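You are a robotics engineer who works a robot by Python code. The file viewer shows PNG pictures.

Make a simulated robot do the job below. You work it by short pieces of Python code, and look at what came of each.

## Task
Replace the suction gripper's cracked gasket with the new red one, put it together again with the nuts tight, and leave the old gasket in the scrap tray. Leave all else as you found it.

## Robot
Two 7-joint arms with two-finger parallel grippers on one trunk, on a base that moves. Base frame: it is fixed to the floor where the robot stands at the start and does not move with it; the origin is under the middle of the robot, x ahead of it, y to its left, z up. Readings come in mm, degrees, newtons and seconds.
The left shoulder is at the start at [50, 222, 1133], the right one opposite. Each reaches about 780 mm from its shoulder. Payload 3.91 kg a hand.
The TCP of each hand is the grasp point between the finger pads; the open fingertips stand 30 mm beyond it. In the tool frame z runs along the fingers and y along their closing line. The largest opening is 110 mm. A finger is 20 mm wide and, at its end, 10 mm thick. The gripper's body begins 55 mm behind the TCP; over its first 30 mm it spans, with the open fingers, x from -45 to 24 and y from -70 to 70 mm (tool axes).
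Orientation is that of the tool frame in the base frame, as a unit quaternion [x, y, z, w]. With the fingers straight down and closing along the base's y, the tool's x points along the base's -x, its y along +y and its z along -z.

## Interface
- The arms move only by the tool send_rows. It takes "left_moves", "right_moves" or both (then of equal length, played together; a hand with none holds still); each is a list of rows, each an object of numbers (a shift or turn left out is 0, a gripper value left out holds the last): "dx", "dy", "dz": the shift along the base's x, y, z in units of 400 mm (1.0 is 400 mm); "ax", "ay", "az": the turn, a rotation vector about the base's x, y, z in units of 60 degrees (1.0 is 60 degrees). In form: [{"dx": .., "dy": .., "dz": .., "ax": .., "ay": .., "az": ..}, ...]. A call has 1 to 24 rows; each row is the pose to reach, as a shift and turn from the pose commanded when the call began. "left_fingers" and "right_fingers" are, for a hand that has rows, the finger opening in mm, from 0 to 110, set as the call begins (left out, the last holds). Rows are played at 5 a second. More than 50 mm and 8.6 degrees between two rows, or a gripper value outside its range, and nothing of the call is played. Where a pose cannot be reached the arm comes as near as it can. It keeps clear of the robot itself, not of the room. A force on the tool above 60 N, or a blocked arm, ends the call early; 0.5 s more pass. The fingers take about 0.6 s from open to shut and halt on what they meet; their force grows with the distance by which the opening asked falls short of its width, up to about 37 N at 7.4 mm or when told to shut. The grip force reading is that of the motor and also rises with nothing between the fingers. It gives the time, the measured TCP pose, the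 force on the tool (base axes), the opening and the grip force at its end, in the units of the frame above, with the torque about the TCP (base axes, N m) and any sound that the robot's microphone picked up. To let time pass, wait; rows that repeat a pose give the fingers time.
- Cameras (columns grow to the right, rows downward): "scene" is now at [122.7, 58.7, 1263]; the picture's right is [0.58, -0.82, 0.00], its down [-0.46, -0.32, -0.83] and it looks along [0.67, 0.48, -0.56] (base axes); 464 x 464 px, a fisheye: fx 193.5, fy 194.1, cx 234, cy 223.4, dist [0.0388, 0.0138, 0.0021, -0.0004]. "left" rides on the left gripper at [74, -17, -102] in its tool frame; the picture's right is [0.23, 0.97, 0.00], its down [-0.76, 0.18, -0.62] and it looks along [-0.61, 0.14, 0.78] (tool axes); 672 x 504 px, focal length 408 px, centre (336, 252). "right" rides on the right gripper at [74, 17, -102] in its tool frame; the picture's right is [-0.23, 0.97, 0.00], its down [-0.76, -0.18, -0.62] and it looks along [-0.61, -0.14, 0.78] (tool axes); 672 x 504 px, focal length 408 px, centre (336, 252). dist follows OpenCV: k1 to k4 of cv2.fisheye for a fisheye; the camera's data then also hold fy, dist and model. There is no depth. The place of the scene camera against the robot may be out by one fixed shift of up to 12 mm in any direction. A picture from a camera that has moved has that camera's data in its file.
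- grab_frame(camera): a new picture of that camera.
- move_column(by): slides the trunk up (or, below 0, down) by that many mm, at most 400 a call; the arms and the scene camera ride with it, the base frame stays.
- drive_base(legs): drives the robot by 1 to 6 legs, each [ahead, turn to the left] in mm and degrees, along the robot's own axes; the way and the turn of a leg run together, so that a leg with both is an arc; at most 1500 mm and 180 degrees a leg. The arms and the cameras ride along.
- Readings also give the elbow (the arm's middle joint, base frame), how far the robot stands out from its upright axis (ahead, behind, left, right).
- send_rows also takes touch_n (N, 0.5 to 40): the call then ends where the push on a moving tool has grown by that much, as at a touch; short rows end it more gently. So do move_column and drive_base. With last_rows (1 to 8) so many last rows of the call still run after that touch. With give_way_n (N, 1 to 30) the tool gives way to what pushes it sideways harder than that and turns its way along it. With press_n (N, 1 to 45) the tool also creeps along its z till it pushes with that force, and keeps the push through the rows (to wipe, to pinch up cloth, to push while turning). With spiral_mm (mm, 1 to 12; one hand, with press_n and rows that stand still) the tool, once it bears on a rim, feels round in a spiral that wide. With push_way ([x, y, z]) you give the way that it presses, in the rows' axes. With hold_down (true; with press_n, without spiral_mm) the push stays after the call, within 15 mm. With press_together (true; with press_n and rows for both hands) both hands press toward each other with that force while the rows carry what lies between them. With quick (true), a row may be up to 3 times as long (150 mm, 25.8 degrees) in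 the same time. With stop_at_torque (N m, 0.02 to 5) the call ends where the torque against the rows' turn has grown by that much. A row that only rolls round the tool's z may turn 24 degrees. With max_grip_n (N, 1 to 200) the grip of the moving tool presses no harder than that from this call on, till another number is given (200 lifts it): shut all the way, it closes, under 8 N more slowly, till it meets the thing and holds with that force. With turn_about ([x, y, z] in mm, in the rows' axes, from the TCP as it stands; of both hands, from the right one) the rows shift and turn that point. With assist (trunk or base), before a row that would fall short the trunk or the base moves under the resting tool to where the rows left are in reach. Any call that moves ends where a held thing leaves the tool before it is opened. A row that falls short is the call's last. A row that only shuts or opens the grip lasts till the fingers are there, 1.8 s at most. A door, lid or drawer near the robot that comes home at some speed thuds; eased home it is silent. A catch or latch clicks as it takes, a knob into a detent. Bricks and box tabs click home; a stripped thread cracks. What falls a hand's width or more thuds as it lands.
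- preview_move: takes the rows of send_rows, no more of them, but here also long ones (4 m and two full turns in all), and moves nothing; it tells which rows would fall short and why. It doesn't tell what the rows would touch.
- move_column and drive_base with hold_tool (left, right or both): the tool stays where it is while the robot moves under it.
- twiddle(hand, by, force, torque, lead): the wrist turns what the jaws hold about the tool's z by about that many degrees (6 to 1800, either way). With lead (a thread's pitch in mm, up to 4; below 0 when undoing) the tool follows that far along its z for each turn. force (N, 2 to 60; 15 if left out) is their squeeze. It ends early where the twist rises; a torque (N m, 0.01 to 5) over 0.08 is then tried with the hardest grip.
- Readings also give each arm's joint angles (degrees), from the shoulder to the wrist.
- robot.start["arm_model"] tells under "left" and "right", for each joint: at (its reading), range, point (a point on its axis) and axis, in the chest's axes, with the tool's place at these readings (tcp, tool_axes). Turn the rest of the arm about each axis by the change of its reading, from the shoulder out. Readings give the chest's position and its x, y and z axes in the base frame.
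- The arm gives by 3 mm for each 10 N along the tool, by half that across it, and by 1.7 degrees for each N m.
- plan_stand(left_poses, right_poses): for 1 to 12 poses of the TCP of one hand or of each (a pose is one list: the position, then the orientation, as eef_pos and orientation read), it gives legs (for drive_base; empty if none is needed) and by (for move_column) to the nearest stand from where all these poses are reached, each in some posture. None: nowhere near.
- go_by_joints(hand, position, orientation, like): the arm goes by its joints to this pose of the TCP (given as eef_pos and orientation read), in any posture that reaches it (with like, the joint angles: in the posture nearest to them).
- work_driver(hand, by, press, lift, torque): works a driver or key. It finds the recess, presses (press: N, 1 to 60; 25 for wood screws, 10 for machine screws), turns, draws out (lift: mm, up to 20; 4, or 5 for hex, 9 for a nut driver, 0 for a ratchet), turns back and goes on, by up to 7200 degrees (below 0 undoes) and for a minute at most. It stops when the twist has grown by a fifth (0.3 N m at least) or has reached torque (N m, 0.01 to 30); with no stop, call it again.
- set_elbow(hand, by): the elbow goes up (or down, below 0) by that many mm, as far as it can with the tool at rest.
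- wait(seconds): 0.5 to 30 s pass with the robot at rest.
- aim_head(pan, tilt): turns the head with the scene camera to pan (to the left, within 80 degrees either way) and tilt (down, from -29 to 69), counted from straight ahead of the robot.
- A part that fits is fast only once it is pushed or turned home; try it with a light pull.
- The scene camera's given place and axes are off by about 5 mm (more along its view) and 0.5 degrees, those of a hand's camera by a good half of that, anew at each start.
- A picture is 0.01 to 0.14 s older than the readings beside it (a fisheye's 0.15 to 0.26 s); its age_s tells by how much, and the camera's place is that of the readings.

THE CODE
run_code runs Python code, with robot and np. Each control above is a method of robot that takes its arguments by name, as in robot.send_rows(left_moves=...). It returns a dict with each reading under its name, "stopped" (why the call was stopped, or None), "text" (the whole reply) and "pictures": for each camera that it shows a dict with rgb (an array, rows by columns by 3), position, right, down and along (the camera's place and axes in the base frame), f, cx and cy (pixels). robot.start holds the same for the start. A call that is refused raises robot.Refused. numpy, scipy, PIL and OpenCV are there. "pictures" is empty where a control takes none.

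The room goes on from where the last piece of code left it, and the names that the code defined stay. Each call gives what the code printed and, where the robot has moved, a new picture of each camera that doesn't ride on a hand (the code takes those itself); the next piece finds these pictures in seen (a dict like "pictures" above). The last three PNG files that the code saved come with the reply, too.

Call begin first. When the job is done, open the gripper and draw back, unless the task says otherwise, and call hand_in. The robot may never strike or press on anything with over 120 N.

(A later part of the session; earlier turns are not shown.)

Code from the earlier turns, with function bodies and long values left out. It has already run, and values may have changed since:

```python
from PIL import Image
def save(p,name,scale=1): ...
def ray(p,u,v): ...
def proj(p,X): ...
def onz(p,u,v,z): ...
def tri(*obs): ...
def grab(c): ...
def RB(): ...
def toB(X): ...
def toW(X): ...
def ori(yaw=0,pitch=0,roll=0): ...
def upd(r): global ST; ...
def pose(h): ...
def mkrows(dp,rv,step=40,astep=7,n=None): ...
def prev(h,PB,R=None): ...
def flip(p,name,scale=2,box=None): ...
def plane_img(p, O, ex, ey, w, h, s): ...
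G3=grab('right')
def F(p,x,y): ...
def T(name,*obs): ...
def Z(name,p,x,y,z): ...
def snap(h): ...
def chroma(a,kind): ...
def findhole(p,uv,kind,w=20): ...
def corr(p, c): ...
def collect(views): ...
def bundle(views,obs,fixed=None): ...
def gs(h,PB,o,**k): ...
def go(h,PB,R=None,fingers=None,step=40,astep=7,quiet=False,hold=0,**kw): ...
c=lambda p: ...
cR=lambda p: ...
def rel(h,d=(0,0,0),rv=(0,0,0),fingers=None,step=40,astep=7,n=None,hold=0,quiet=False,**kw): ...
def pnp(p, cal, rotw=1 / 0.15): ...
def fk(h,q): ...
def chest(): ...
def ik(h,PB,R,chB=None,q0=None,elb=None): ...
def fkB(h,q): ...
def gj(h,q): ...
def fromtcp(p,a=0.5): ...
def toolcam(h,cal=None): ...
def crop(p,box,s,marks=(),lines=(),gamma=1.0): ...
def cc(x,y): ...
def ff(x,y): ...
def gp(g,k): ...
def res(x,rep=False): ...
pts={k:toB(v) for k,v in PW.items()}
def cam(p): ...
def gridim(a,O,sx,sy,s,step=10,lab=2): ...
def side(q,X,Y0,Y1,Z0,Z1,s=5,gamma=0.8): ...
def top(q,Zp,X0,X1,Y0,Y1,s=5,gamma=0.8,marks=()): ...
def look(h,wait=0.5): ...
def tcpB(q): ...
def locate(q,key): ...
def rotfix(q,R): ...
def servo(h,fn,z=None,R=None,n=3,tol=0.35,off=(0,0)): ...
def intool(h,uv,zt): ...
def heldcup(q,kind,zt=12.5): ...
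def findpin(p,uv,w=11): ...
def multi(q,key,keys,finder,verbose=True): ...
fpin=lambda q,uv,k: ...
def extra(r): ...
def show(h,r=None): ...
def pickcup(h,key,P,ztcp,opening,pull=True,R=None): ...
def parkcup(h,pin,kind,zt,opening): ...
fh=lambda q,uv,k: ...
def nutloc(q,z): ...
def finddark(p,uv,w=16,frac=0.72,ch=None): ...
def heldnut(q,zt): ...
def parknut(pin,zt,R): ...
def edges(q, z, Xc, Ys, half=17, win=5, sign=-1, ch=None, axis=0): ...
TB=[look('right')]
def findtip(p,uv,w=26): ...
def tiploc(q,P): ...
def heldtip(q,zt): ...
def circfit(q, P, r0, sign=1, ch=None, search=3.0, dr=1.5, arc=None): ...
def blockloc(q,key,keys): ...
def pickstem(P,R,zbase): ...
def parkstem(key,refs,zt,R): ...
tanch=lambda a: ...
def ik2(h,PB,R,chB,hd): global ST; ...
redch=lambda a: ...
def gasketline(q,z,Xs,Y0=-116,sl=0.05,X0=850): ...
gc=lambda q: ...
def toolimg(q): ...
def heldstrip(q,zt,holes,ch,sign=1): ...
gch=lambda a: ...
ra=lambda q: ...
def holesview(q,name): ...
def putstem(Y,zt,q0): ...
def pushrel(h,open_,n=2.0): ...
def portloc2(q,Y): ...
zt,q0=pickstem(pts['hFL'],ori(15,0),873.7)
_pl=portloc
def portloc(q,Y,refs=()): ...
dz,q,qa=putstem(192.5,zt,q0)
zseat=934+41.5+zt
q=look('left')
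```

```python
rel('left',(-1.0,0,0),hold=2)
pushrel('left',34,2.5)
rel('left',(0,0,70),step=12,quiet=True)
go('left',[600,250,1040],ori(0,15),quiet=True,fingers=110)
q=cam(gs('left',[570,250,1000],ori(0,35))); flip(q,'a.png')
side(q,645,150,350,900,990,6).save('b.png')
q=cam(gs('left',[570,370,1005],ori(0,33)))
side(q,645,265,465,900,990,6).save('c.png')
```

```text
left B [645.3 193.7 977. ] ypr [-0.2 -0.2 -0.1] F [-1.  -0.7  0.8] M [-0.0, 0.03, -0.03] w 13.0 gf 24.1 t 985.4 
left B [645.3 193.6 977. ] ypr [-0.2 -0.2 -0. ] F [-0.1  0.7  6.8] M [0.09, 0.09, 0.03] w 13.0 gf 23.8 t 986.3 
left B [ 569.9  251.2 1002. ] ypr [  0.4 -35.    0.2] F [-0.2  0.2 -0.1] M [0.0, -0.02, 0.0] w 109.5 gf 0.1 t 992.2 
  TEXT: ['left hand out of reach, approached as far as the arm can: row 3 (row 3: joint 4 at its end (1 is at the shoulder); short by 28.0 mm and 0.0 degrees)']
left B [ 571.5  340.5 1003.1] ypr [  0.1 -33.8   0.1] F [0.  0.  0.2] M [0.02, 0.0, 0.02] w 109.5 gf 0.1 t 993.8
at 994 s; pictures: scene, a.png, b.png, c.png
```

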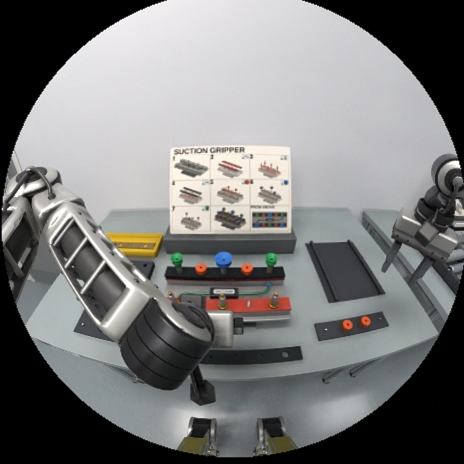

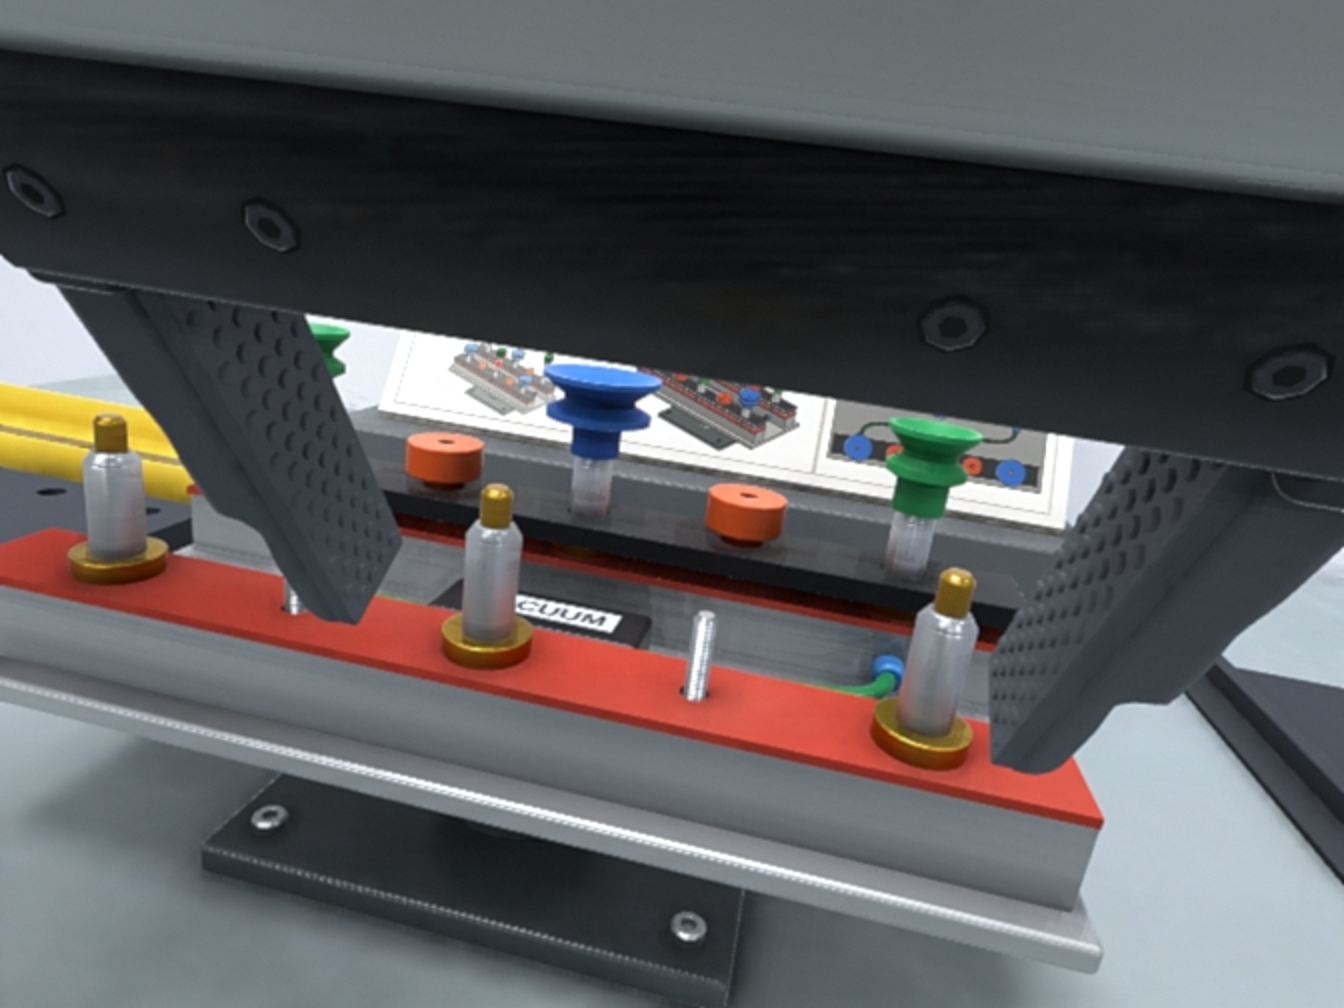

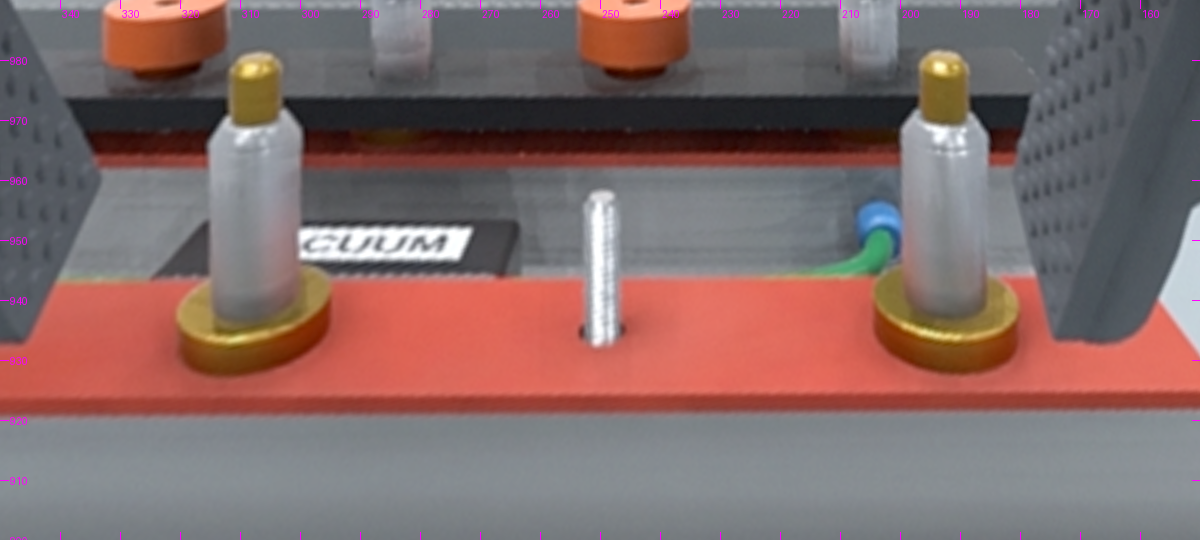

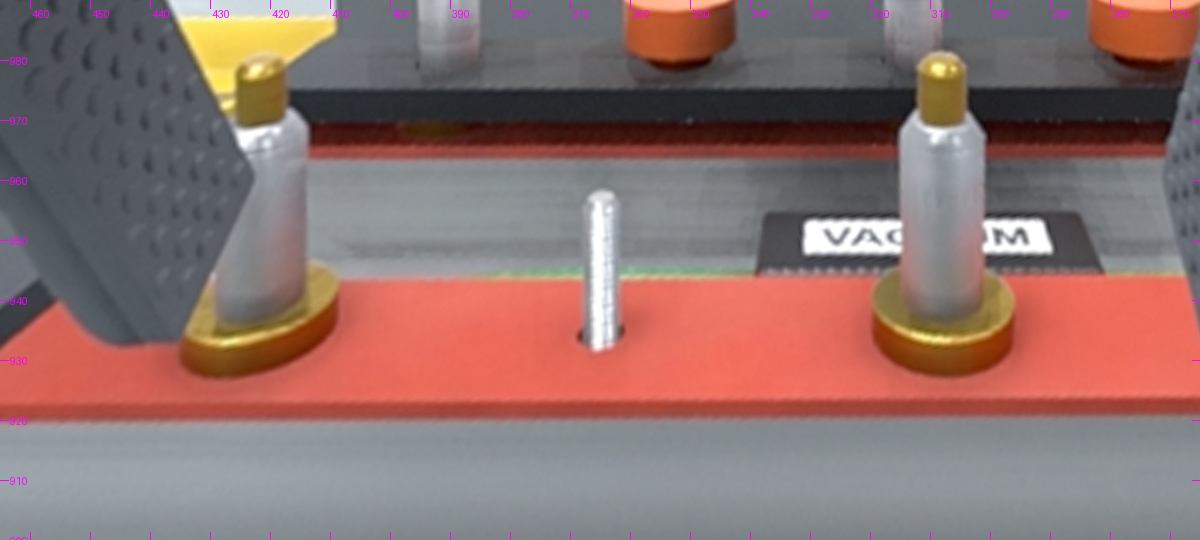

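```python
go('left',[610,340,1070],ori(0,10),quiet=True)
go('left',[640,620,1070],ori(10,0),quiet=True,fingers=60)
print(prev('right',[550,280,1040],ori(-90,0)))
go('right',[560,280,1060],ori(-90,0),quiet=True,fingers=52)
go('right',[550,280,930],ori(-90,0),step=15,touch_n=6)
q=look('right'); flip(q,'a.png',1.5); print(tcpB(q))
def barloc(q):
    e=edges(q,858,550,[215,235,255,305,325],half=17); c_=e[:,1:].mean(1); k=np.polyfit(e[:,0]-280,c_,1)
    h_=circfit(q,[k[1],280,858],8,sign=-1,arc=(10,170),dr=0,search=4)
    print('  w',(e[:,2]-e[:,1]).round(1),'yaw',round(-np.degrees(np.arctan(k[0])),2),'X',round(k[1],2),'hole',h_)
    return np.array([k[1],h_[0][1],858])
print(barloc(q))
top(q,858,520,580,190,340,7,0.6).save('b.png')
```

```text
every row is in reach
right B [549.7 277.9 929. ] ypr [-90.1  -0.1   0.1] F [ 0.2 -0.9  0. ] M [0.02, -0.02, -0.01] w 52.5 gf 0.1 t 1005.0 
[550.2 278.  929.4]
  w [33.3 35.3 33.2 33.4 33.5] yaw 0.38 X 550.32 hole (array([550.4, 279.3, 858. ]), np.float64(8.0), np.float64(0.6293058530636021))
[550.3 279.3 858. ]
at 1005 s; pictures: scene, a.png, b.png
```

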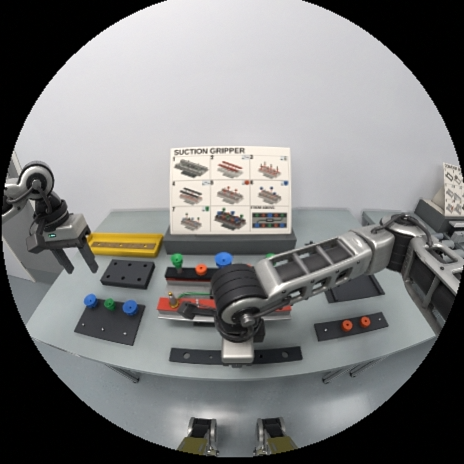

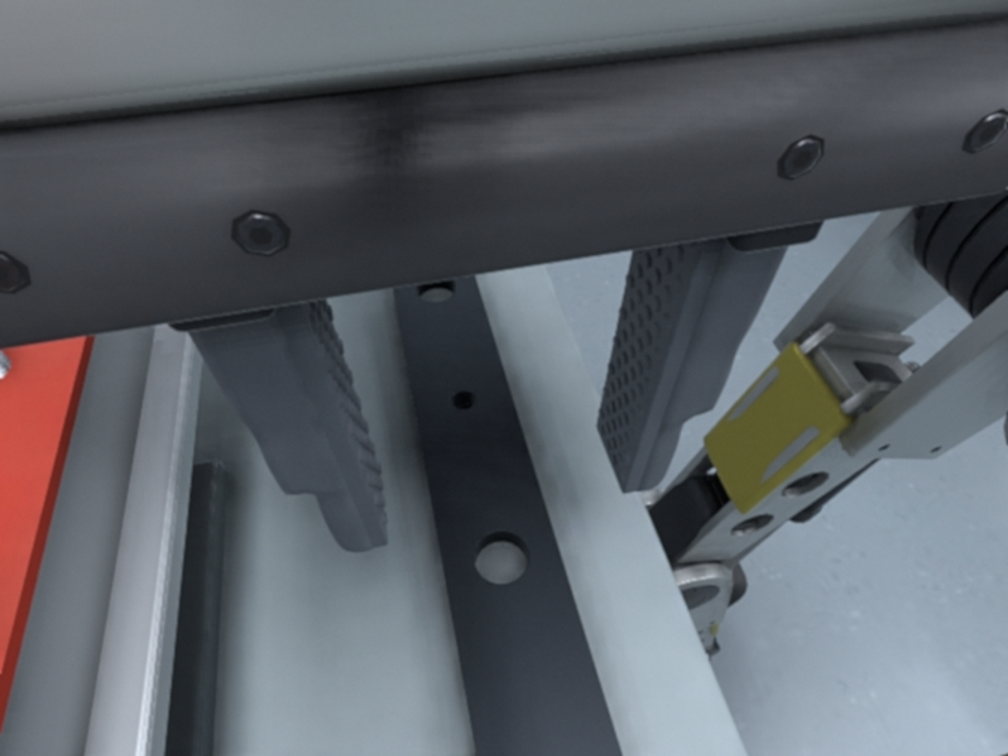

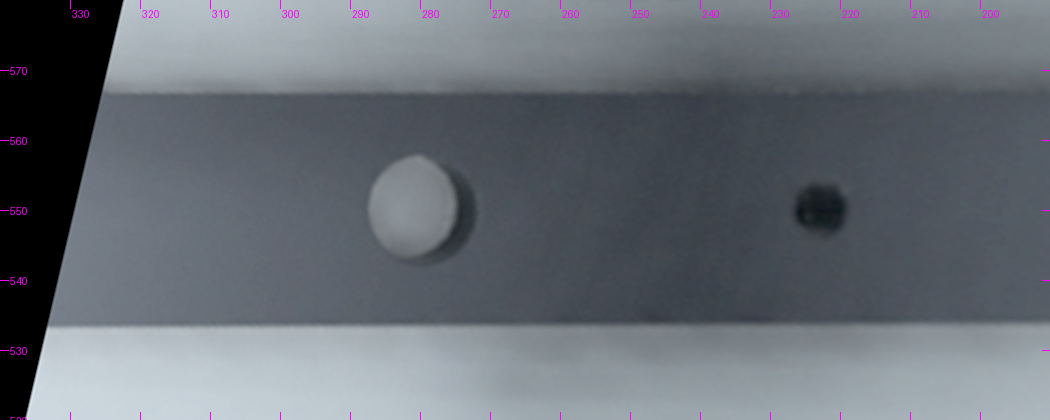

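```python
r=rel('right',(0.1,2.4,-40),step=8,touch_n=5)
q=look('right'); t_=barloc(q); print(t_-tcpB(q))
r=rel('right',(0,0,-13),step=1,touch_n=2.5)
r=rel('right',(0,0,0.5),quiet=True)
r=rel('right',fingers=0,hold=5,max_grip_n=200)
r=rel('right',(0,0,10),step=2,hold=2)
r=rel('right',(0,0,150),step=12)
q=look('right'); flip(q,'a.png',1.5)
def heldbar(q,zt=22.3):
    t=toolimg(q); return circfit(t,[0,0,zt],7.6,sign=-1,arc=(-80,80),dr=0)[0],circfit(t,[57.5,0,zt],3.7,sign=-1,arc=(100,260),dr=0)[0]
print(heldbar(q),heldbar(TB[-1]))
a=top(toolimg(q),22.3,-70,70,-25,25,7,0.6,marks=[(-57.5,0,3.7),(0,0,7.6),(57.5,0,3.7)]); b=top(toolimg(TB[-1]),22.3,-70,70,-25,25,7,0.6,marks=[(-57.5,0,3.7),(0,0,7.6),(57.5,0,3.7)])
Image.fromarray(np.hstack([np.array(a),np.array(b)])).save('b.png')
```

```text
right B [549.9 281.7 889.9] ypr [-89.9   0.    0. ] F [-0.2 -0.2 -0.3] M [0.01, -0.04, -0.03] w 52.5 gf 0.1 t 1007.7 
  w [33.6 33.2 35.  33.6 33.6] yaw 0.23 X 550.69 hole (array([550.6, 279.3, 858. ]), np.float64(8.0), np.float64(0.5955334699492667))
[ -0.3  -2.1 -32.6]
right B [548.1 279.9 879.9] ypr [-89.9   0.    0. ] F [ 0.4 -0.   0.1] M [0.02, 0.03, 0.01] w 52.5 gf 0.0 t 1011.3 STOP stopped in row 13 (right hand): the force on the tool changed by as much as was asked; the comm
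right B [548.1 279.9 879.9] ypr [-89.9   0.    0. ] F [-0.3 -0.2 -0.2] M [-0.0, -0.01, 0.01] w 33.9 gf 36.7 t 1013.2 
right B [550.6 282.2 891.3] ypr [-89.9   0.    0. ] F [ 0.1 -0.2 -2.3] M [0.0, 0.01, 0.02] w 33.9 gf 37.0 t 1014.7 
right B [ 548.8  280.6 1040.5] ypr [-89.9   0.    0. ] F [ 0.1 -0.1 -2.2] M [0.04, -0.02, -0.02] w 33.9 gf 36.8 t 1017.8 
(array([-1. , -0. , 22.3]), array([56.2,  0.6, 22.3])) (array([-1.1, -0.4, 22.3]), array([56.8,  0.3, 22.3]))
at 1018 s; pictures: scene, a.png, b.png
```

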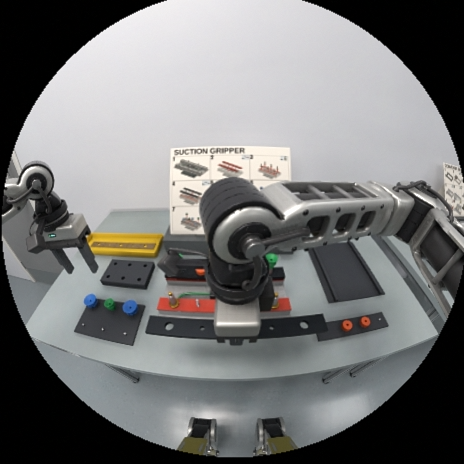

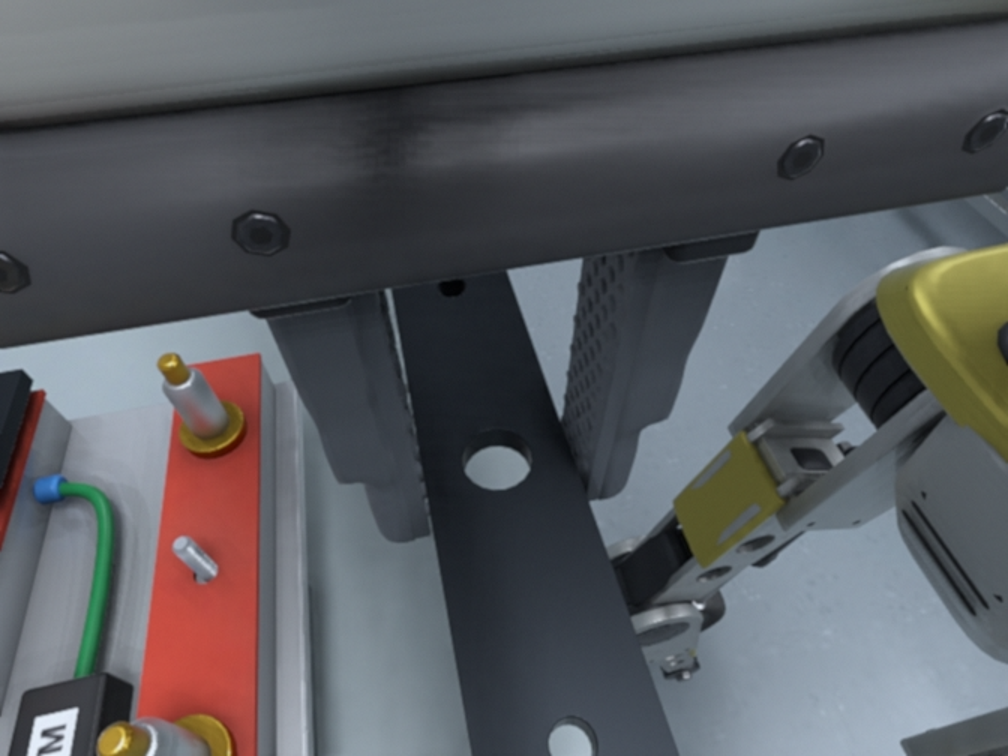

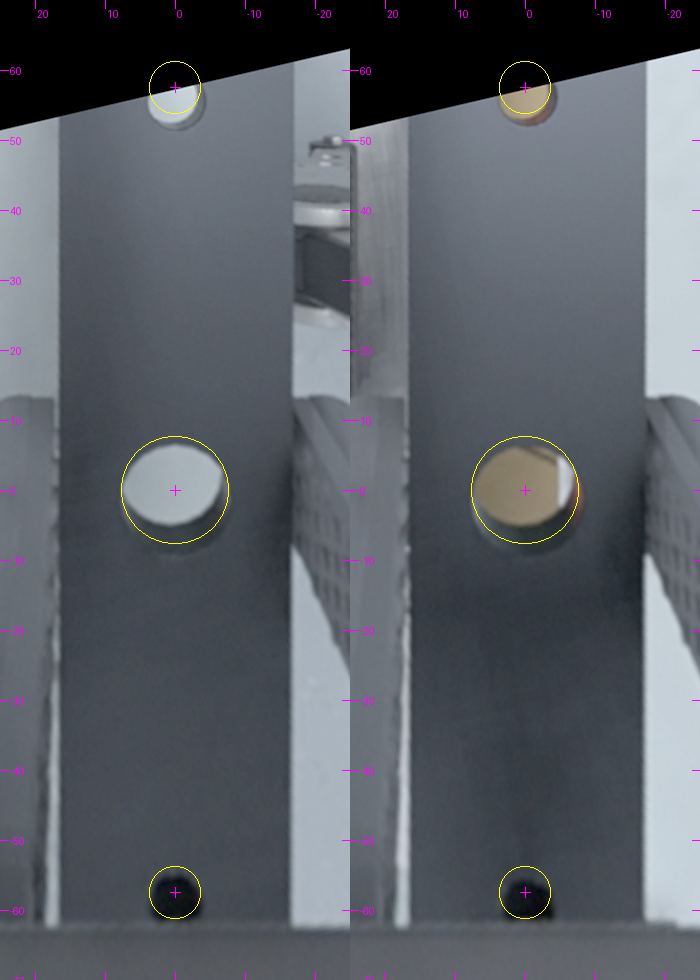

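```python
go('right',[645,308.7,1040],ori(-90,0),step=15,quiet=True)
r=rel('right',(0,0,-20),step=5,touch_n=3)
q,d=servo('right',ra,R=ori(-90,0),off=(0.2,1.7),n=2,tol=0.6)
r=rel('right',(0,0,1001-tcpB(q)[2]),step=1.5,touch_n=3)
q=look('right'); print(ra(q)-tcpB(q),tiploc(q,[645,307.5,976.5])); flip(q,'a.png',1.5)
S=grab('scene'); crop(S,(140,240,310,340),6).save('c.png')
```

```text
right B [ 645.8  308.1 1018.5] ypr [-89.9   0.    0. ] F [ 0.1 -0.1 -2.5] M [-0.03, 0.03, 0.01] w 33.9 gf 37.0 t 1021.2 
    [('nutRb', [0.6, -0.3]), ('cupMb', [0.5, -0.0])]
 servo target [645.5 307.4 934. ] tcp [ 646.3  308.4 1019.1] d [-0.52, 0.61, 0.0] rv [-0.04, 0.03, 0.01]
    [('nutRb', [0.3, 0.1]), ('cupMb', [0.1, 0.3])]
 servo target [645.2 307.7 934. ] tcp [ 645.   309.8 1019.4] d [0.36, -0.38, 0.0] rv [-0.06, 0.07, -0.0]
right B [ 644.7  309.5 1000.5] ypr [-89.9   0.    0. ] F [-0.4  0.8 -2.2] M [0.02, 0.03, 0.0] w 33.9 gf 36.9 t 1025.7 
    [('nutRb', [0.5, -1.0]), ('cupMb', [0.5, -0.6])]
[  0.4  -2.7 -66.8] [645.3 306.2 976.5]
at 1026 s; pictures: scene, a.png, c.png
```

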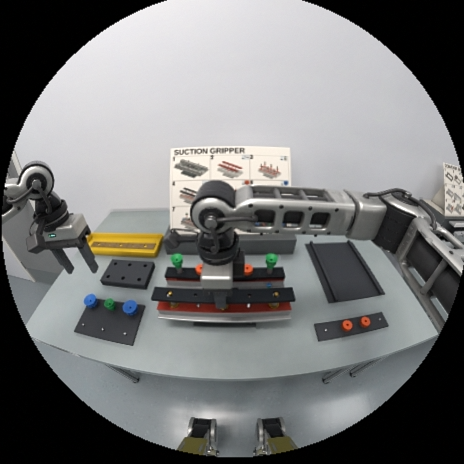

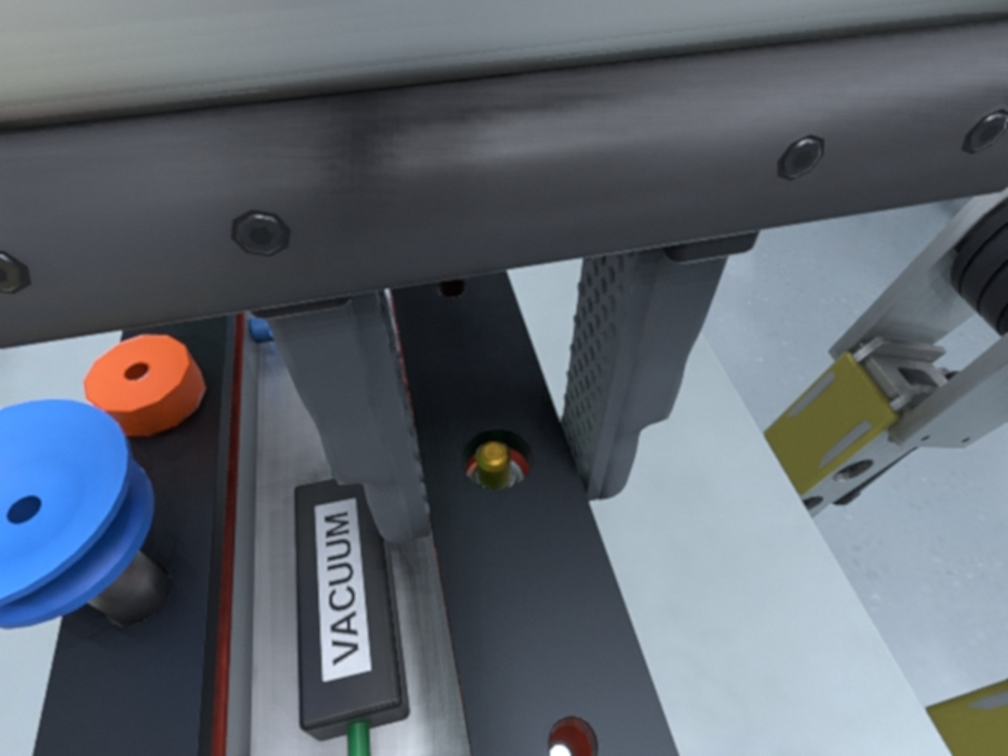

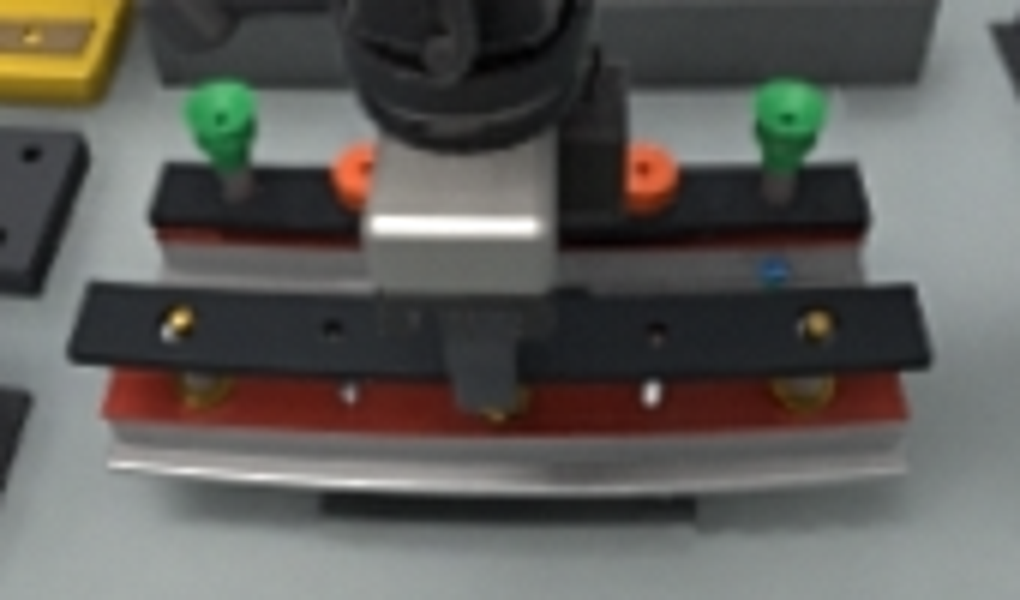

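```python
r=rel('right',(0.6,-0.9,0),hold=1)
r=rel('right',(0,0,-18),step=1,touch_n=6)
if not r['stopped']: r=rel('right',(0,0,-17),step=1,touch_n=6)
q=look('right'); show('right'); print(tcpB(q)); flip(q,'a.png',1.5)
```

```text
right B [ 644.9  309.  1000.8] ypr [-89.9   0.    0. ] F [ 0.3  1.  -2.1] M [0.04, 0.03, 0.02] w 33.9 gf 37.0 t 1026.7 
right B [646.7 309.  982. ] ypr [-89.9   0.    0. ] F [-0.  -0.7 -1.9] M [0.03, 0.01, -0.01] w 33.9 gf 36.9 t 1030.8 
right B [644.9 308.7 970.7] ypr [-89.9   0.    0. ] F [ 0.6 -0.3 -3. ] M [0.01, 0.03, 0.03] w 33.9 gf 37.2 t 1034.6 STOP stopped in row 16 (right hand): the force on the tool changed by as much as was asked; the comm
right B [645.1 308.8 970.8] ypr [-89.9   0.    0. ] F [ 0.  -0.1 -2. ] M [-0.01, -0.03, 0.0] w 33.9 gf 36.8 t 1035.1 
[645.7 308.3 970.6]
at 1035 s; pictures: scene, a.png
```

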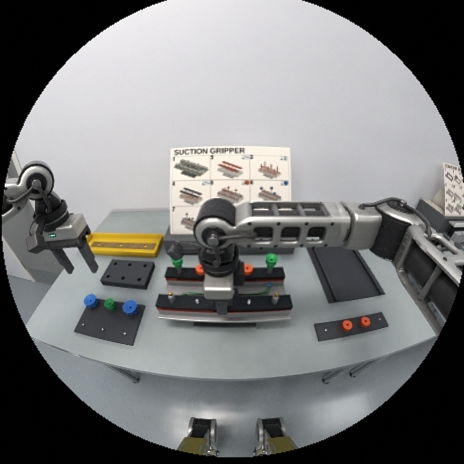

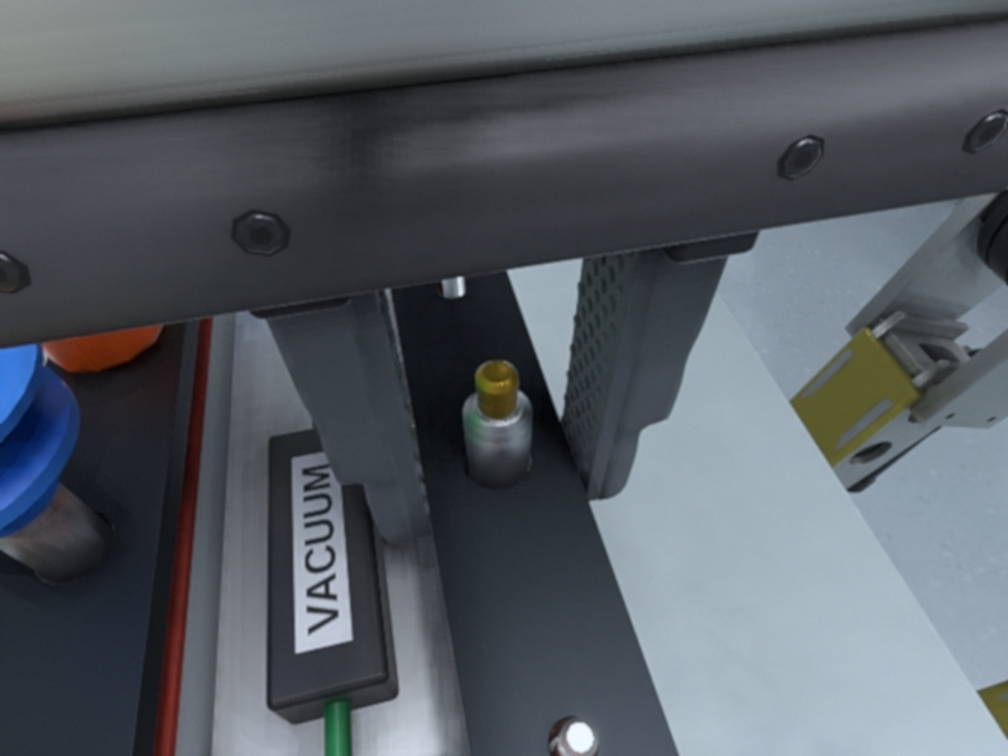

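```python
for i in range(3):
    r=rel('right',(0,0,-1.2),hold=3)
    if r['right_mean force'][2]>5: break
q=look('right'); print(tcpB(q),heldtip(q,-6),heldtip(TB[0],-6))
Image.fromarray(np.hstack([np.array(crop(q,(260,140,420,340),4)),np.array(crop(TB[0],(260,140,420,340),4))])[::-1,::-1]).save('a.png')
```

```text
right B [645.1 308.9 970.5] ypr [-89.9   0.1   0.1] F [-0.  -0.   1.6] M [0.0, 0.0, 0.01] w 33.9 gf 37.0 t 1035.9 
right B [645.1 308.9 970.5] ypr [-89.9   0.1   0.1] F [ 0.3 -0.2  4.7] M [-0.02, -0.0, 0.02] w 33.9 gf 37.3 t 1036.8 
right B [645.1 308.9 970.5] ypr [-89.9   0.1   0.1] F [ 0.3 -0.7  6.9] M [-0.05, 0.0, 0.0] w 33.9 gf 36.2 t 1037.7 
[645.8 308.4 970.3] [ 0.2  0.1 -6. ] [-0.9 -0.  -6. ]
at 1038 s; pictures: scene, a.png
```

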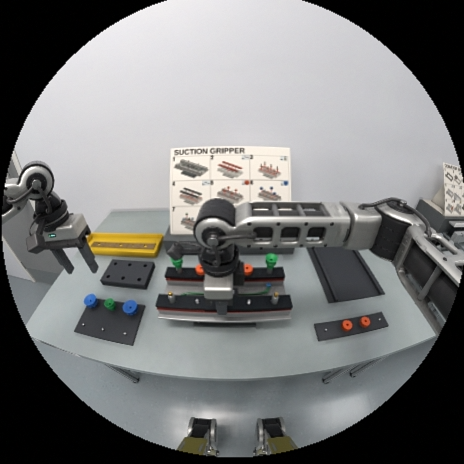

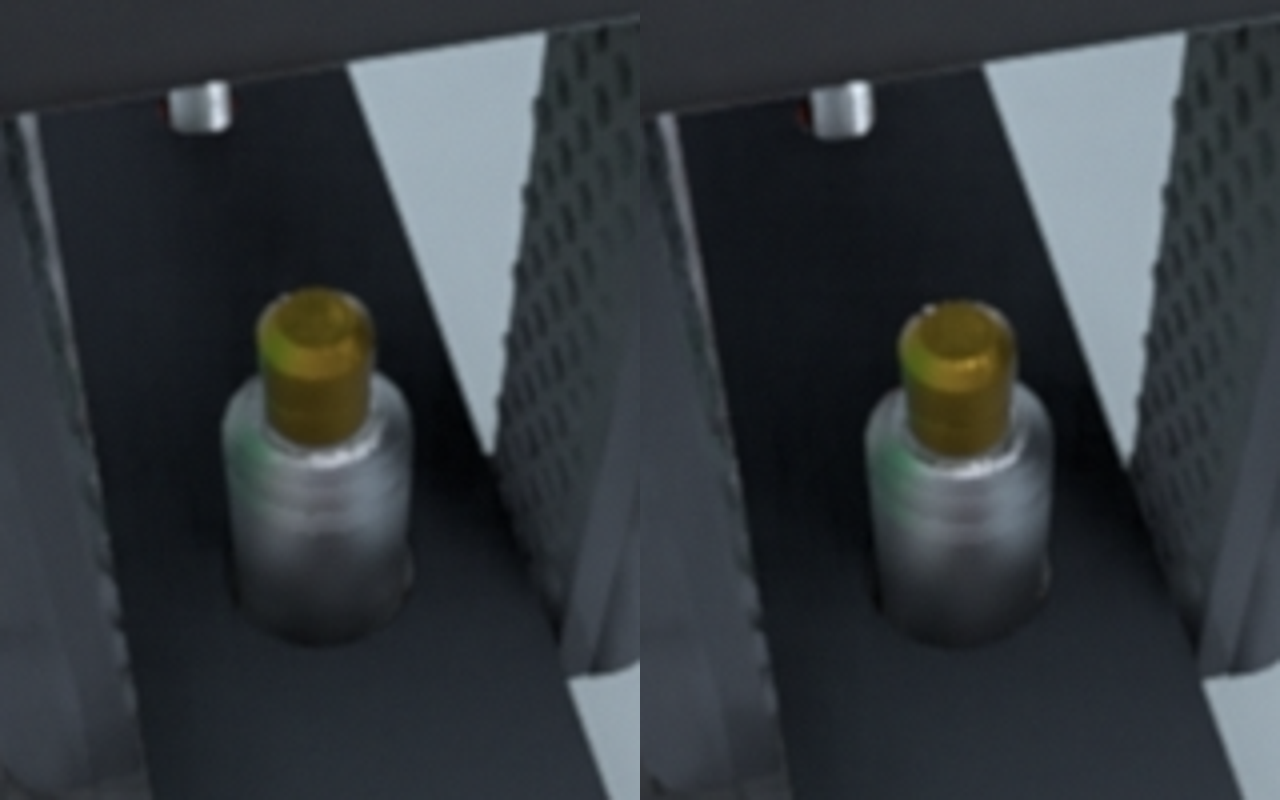

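```python
rel('right',(0,0,2.5),quiet=True)
rel('right',fingers=52,hold=3,quiet=True)
rel('right',(0,0,70),step=10,quiet=True)
go('right',[620,290,1060],ori(-30,5),quiet=True,fingers=110)
go('right',[590,272,1030],ori(0,25),quiet=True)
print(prev('right',[560,272,995],ori(0,42)))
q=cam(gs('right',[560,272,995],ori(0,42))); flip(q,'a.png')
side(q,628,170,400,900,990,5,0.6).save('b.png'); side(cam(G3),628,170,400,900,990,5,0.6).save('c.png')
```

```text
every row is in reach
right B [559.8 272.2 993.4] ypr [ -0.2 -42.1   0.2] F [-0.   0.3 -0.2] M [-0.01, 0.03, 0.03] w 110.0 gf 0.1 t 1047.5
at 1047 s; pictures: scene, a.png, b.png, c.png
```

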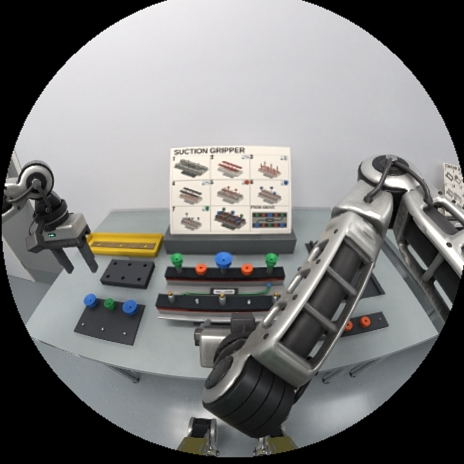

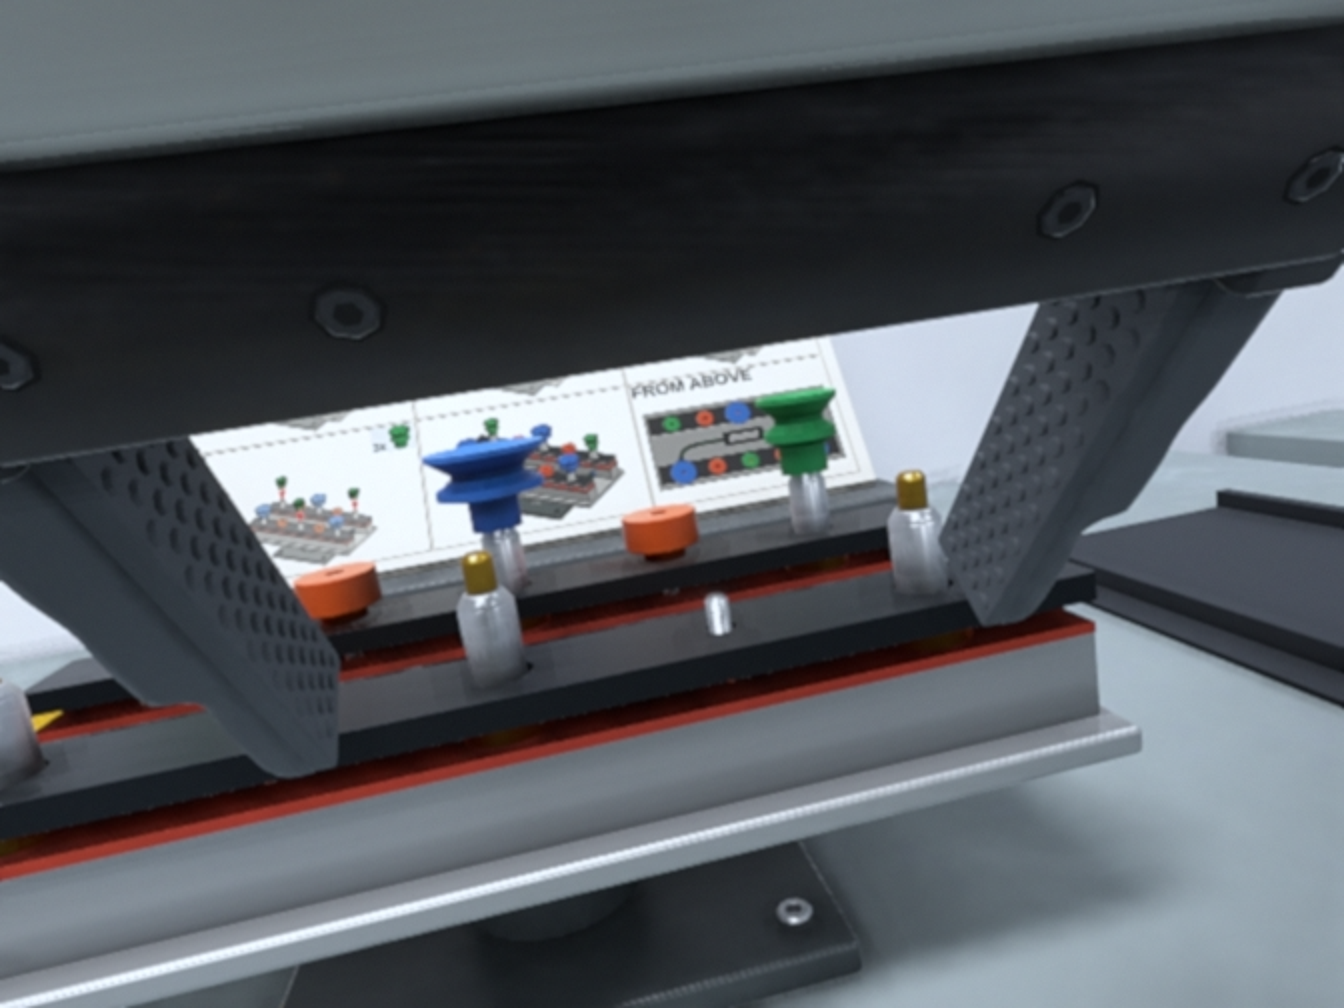

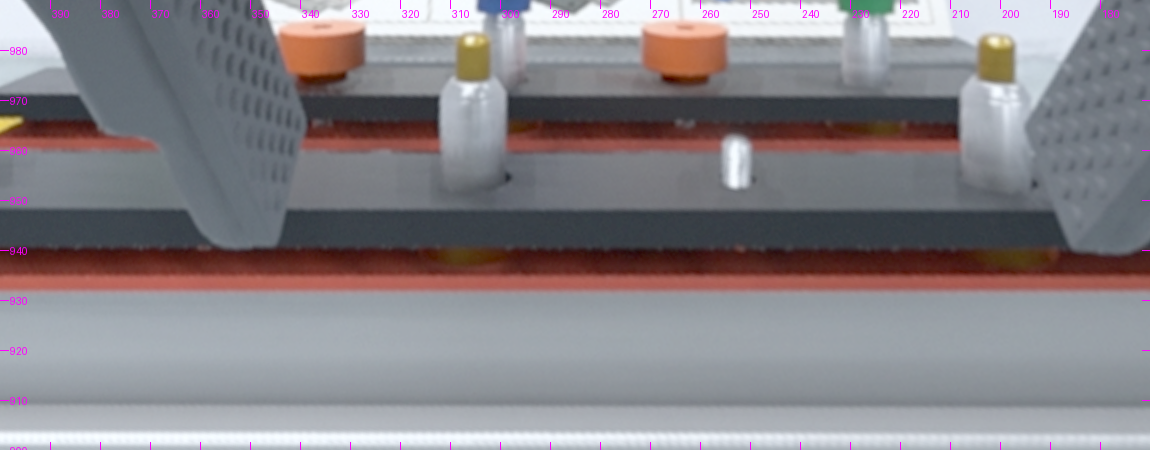

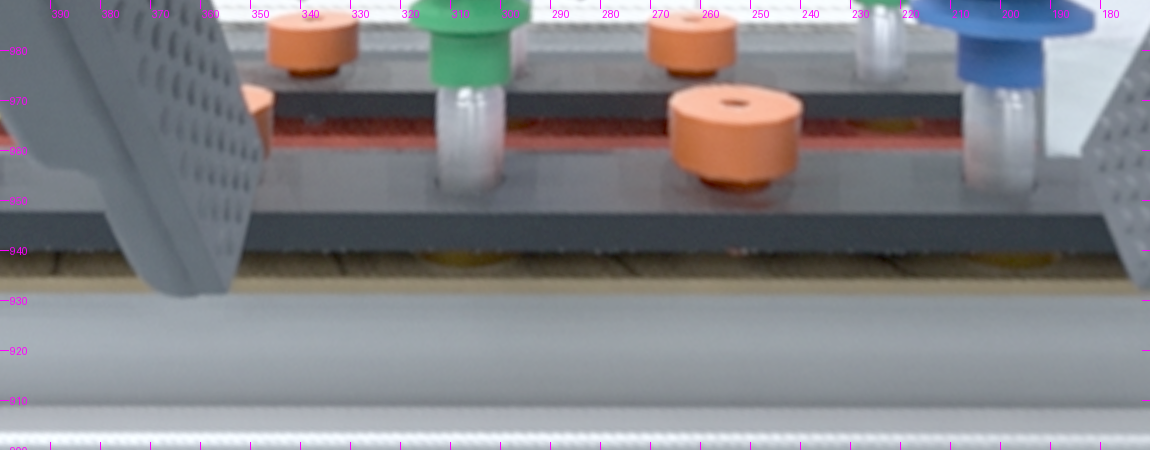

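```python
def nutat(q,P):
    uv=finddark(q,proj(q,toW(P)),w=16,frac=0.85,ch=0)
    return None if uv is None else toB(onz(q,*uv,P[2]))
def picknut(pin):
    h='right';R=ori(0,0);P=np.array([599.8,pts[pin][1],872.3])
    go(h,[P[0],P[1],1040],R,fingers=42,quiet=True)
    go(h,[P[0],P[1],925],R,step=20,quiet=True)
    q,d=servo(h,lambda q:nutat(q,P),R=R,n=1,tol=0.6); assert d is not None
    r=rel(h,(0,0,889.3-tcpB(q)[2]),step=8,touch_n=5); assert not r['stopped']
    q,d=servo(h,lambda q:nutat(q,P),n=3,tol=0.5); z0=tcpB(q)[2]
    r=rel(h,fingers=0,hold=4,max_grip_n=25)
    qa=look(h); zt=(z0+tcpB(qa)[2])/2-P[2]; print('zt',zt,heldnut(qa,zt))
    r=rel(h,(0,0,12),step=2,touch_n=8); assert not r['stopped']
    r=rel(h,(0,0,130),step=20)
    q=look(h); print('held',heldnut(q,zt)); return zt,q
go('right',[590,200,1060],ori(0,10),quiet=True,fingers=42)
zt,q0=picknut('npin1'); flip(q0,'a.png',1.5)
go('right',[645,250,1045],ori(0,0),step=25,quiet=True)
go('right',[645,250,1020],ori(0,0),step=10)
q=look('right'); flip(q,'b.png',2)
top(q,957.5,625,665,225,275,16,0.8,marks=[(645,250,3)]).save('c.png'); print(tcpB(q),ra(q))
```

```text
servo target [600.  -12.4 872.3] tcp [599.3 -11.1 926.4] d [0.65, -1.27, 0.0] rv [-0.03, -0.02, 0.11]
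 servo target [600.8 -12.7 872.3] tcp [601.8 -13.  926.4] d [-0.96, 0.38, 0.0] rv [0.0, -0.07, 0.08]
right B [601.4 -13.8 887.6] ypr [-0.1  0.   0. ] F [ 0.7  0.2 -0.3] M [-0.01, 0.02, 0.02] w 41.9 gf 0.1 t 1055.9 
 servo target [599.8 -12.2 872.3] tcp [601.  -13.6 887.8] d [-1.16, 1.4, 0.0] rv [0.0, 0.0, 0.0]
 servo target [599.9 -12.8 872.3] tcp [599.7 -12.9 888.6] d [0.19, 0.07, 0.0] rv [0.0, 0.0, 0.0]
right B [599.8 -12.7 888. ] ypr [-0.5  0.1  0.1] F [ 0.1 -0.1  0.1] M [0.01, 0.01, 0.03] w 25.2 gf 21.7 t 1059.2 
zt 15.959706703234133 [ 0.1  0.  16. ]
right B [600.3 -12.4 901. ] ypr [-0.5  0.1  0.1] F [-0.3 -0.5 -0.2] M [-0.01, 0.02, -0.02] w 25.2 gf 21.7 t 1061.3 
right B [ 598.9  -13.1 1029.9] ypr [-0.5  0.1  0.1] F [0.4 0.6 0.4] M [0.0, 0.0, 0.01] w 25.2 gf 21.5 t 1063.1 
held [ 0.1  0.1 16. ]
right B [ 644.   249.1 1021.1] ypr [ 0.   0.1 -0.2] F [-0.3  0.4 -0.3] M [0.0, -0.02, -0.01] w 25.2 gf 21.8 t 1067.2 
    [('nutRb', [0.3, -0.1]), ('nutLb', [-0.1, -0.0])]
[ 643.7  248.6 1021.3] [645.1 307.4 934. ]
at 1068 s; pictures: scene, a.png, b.png, c.png
```

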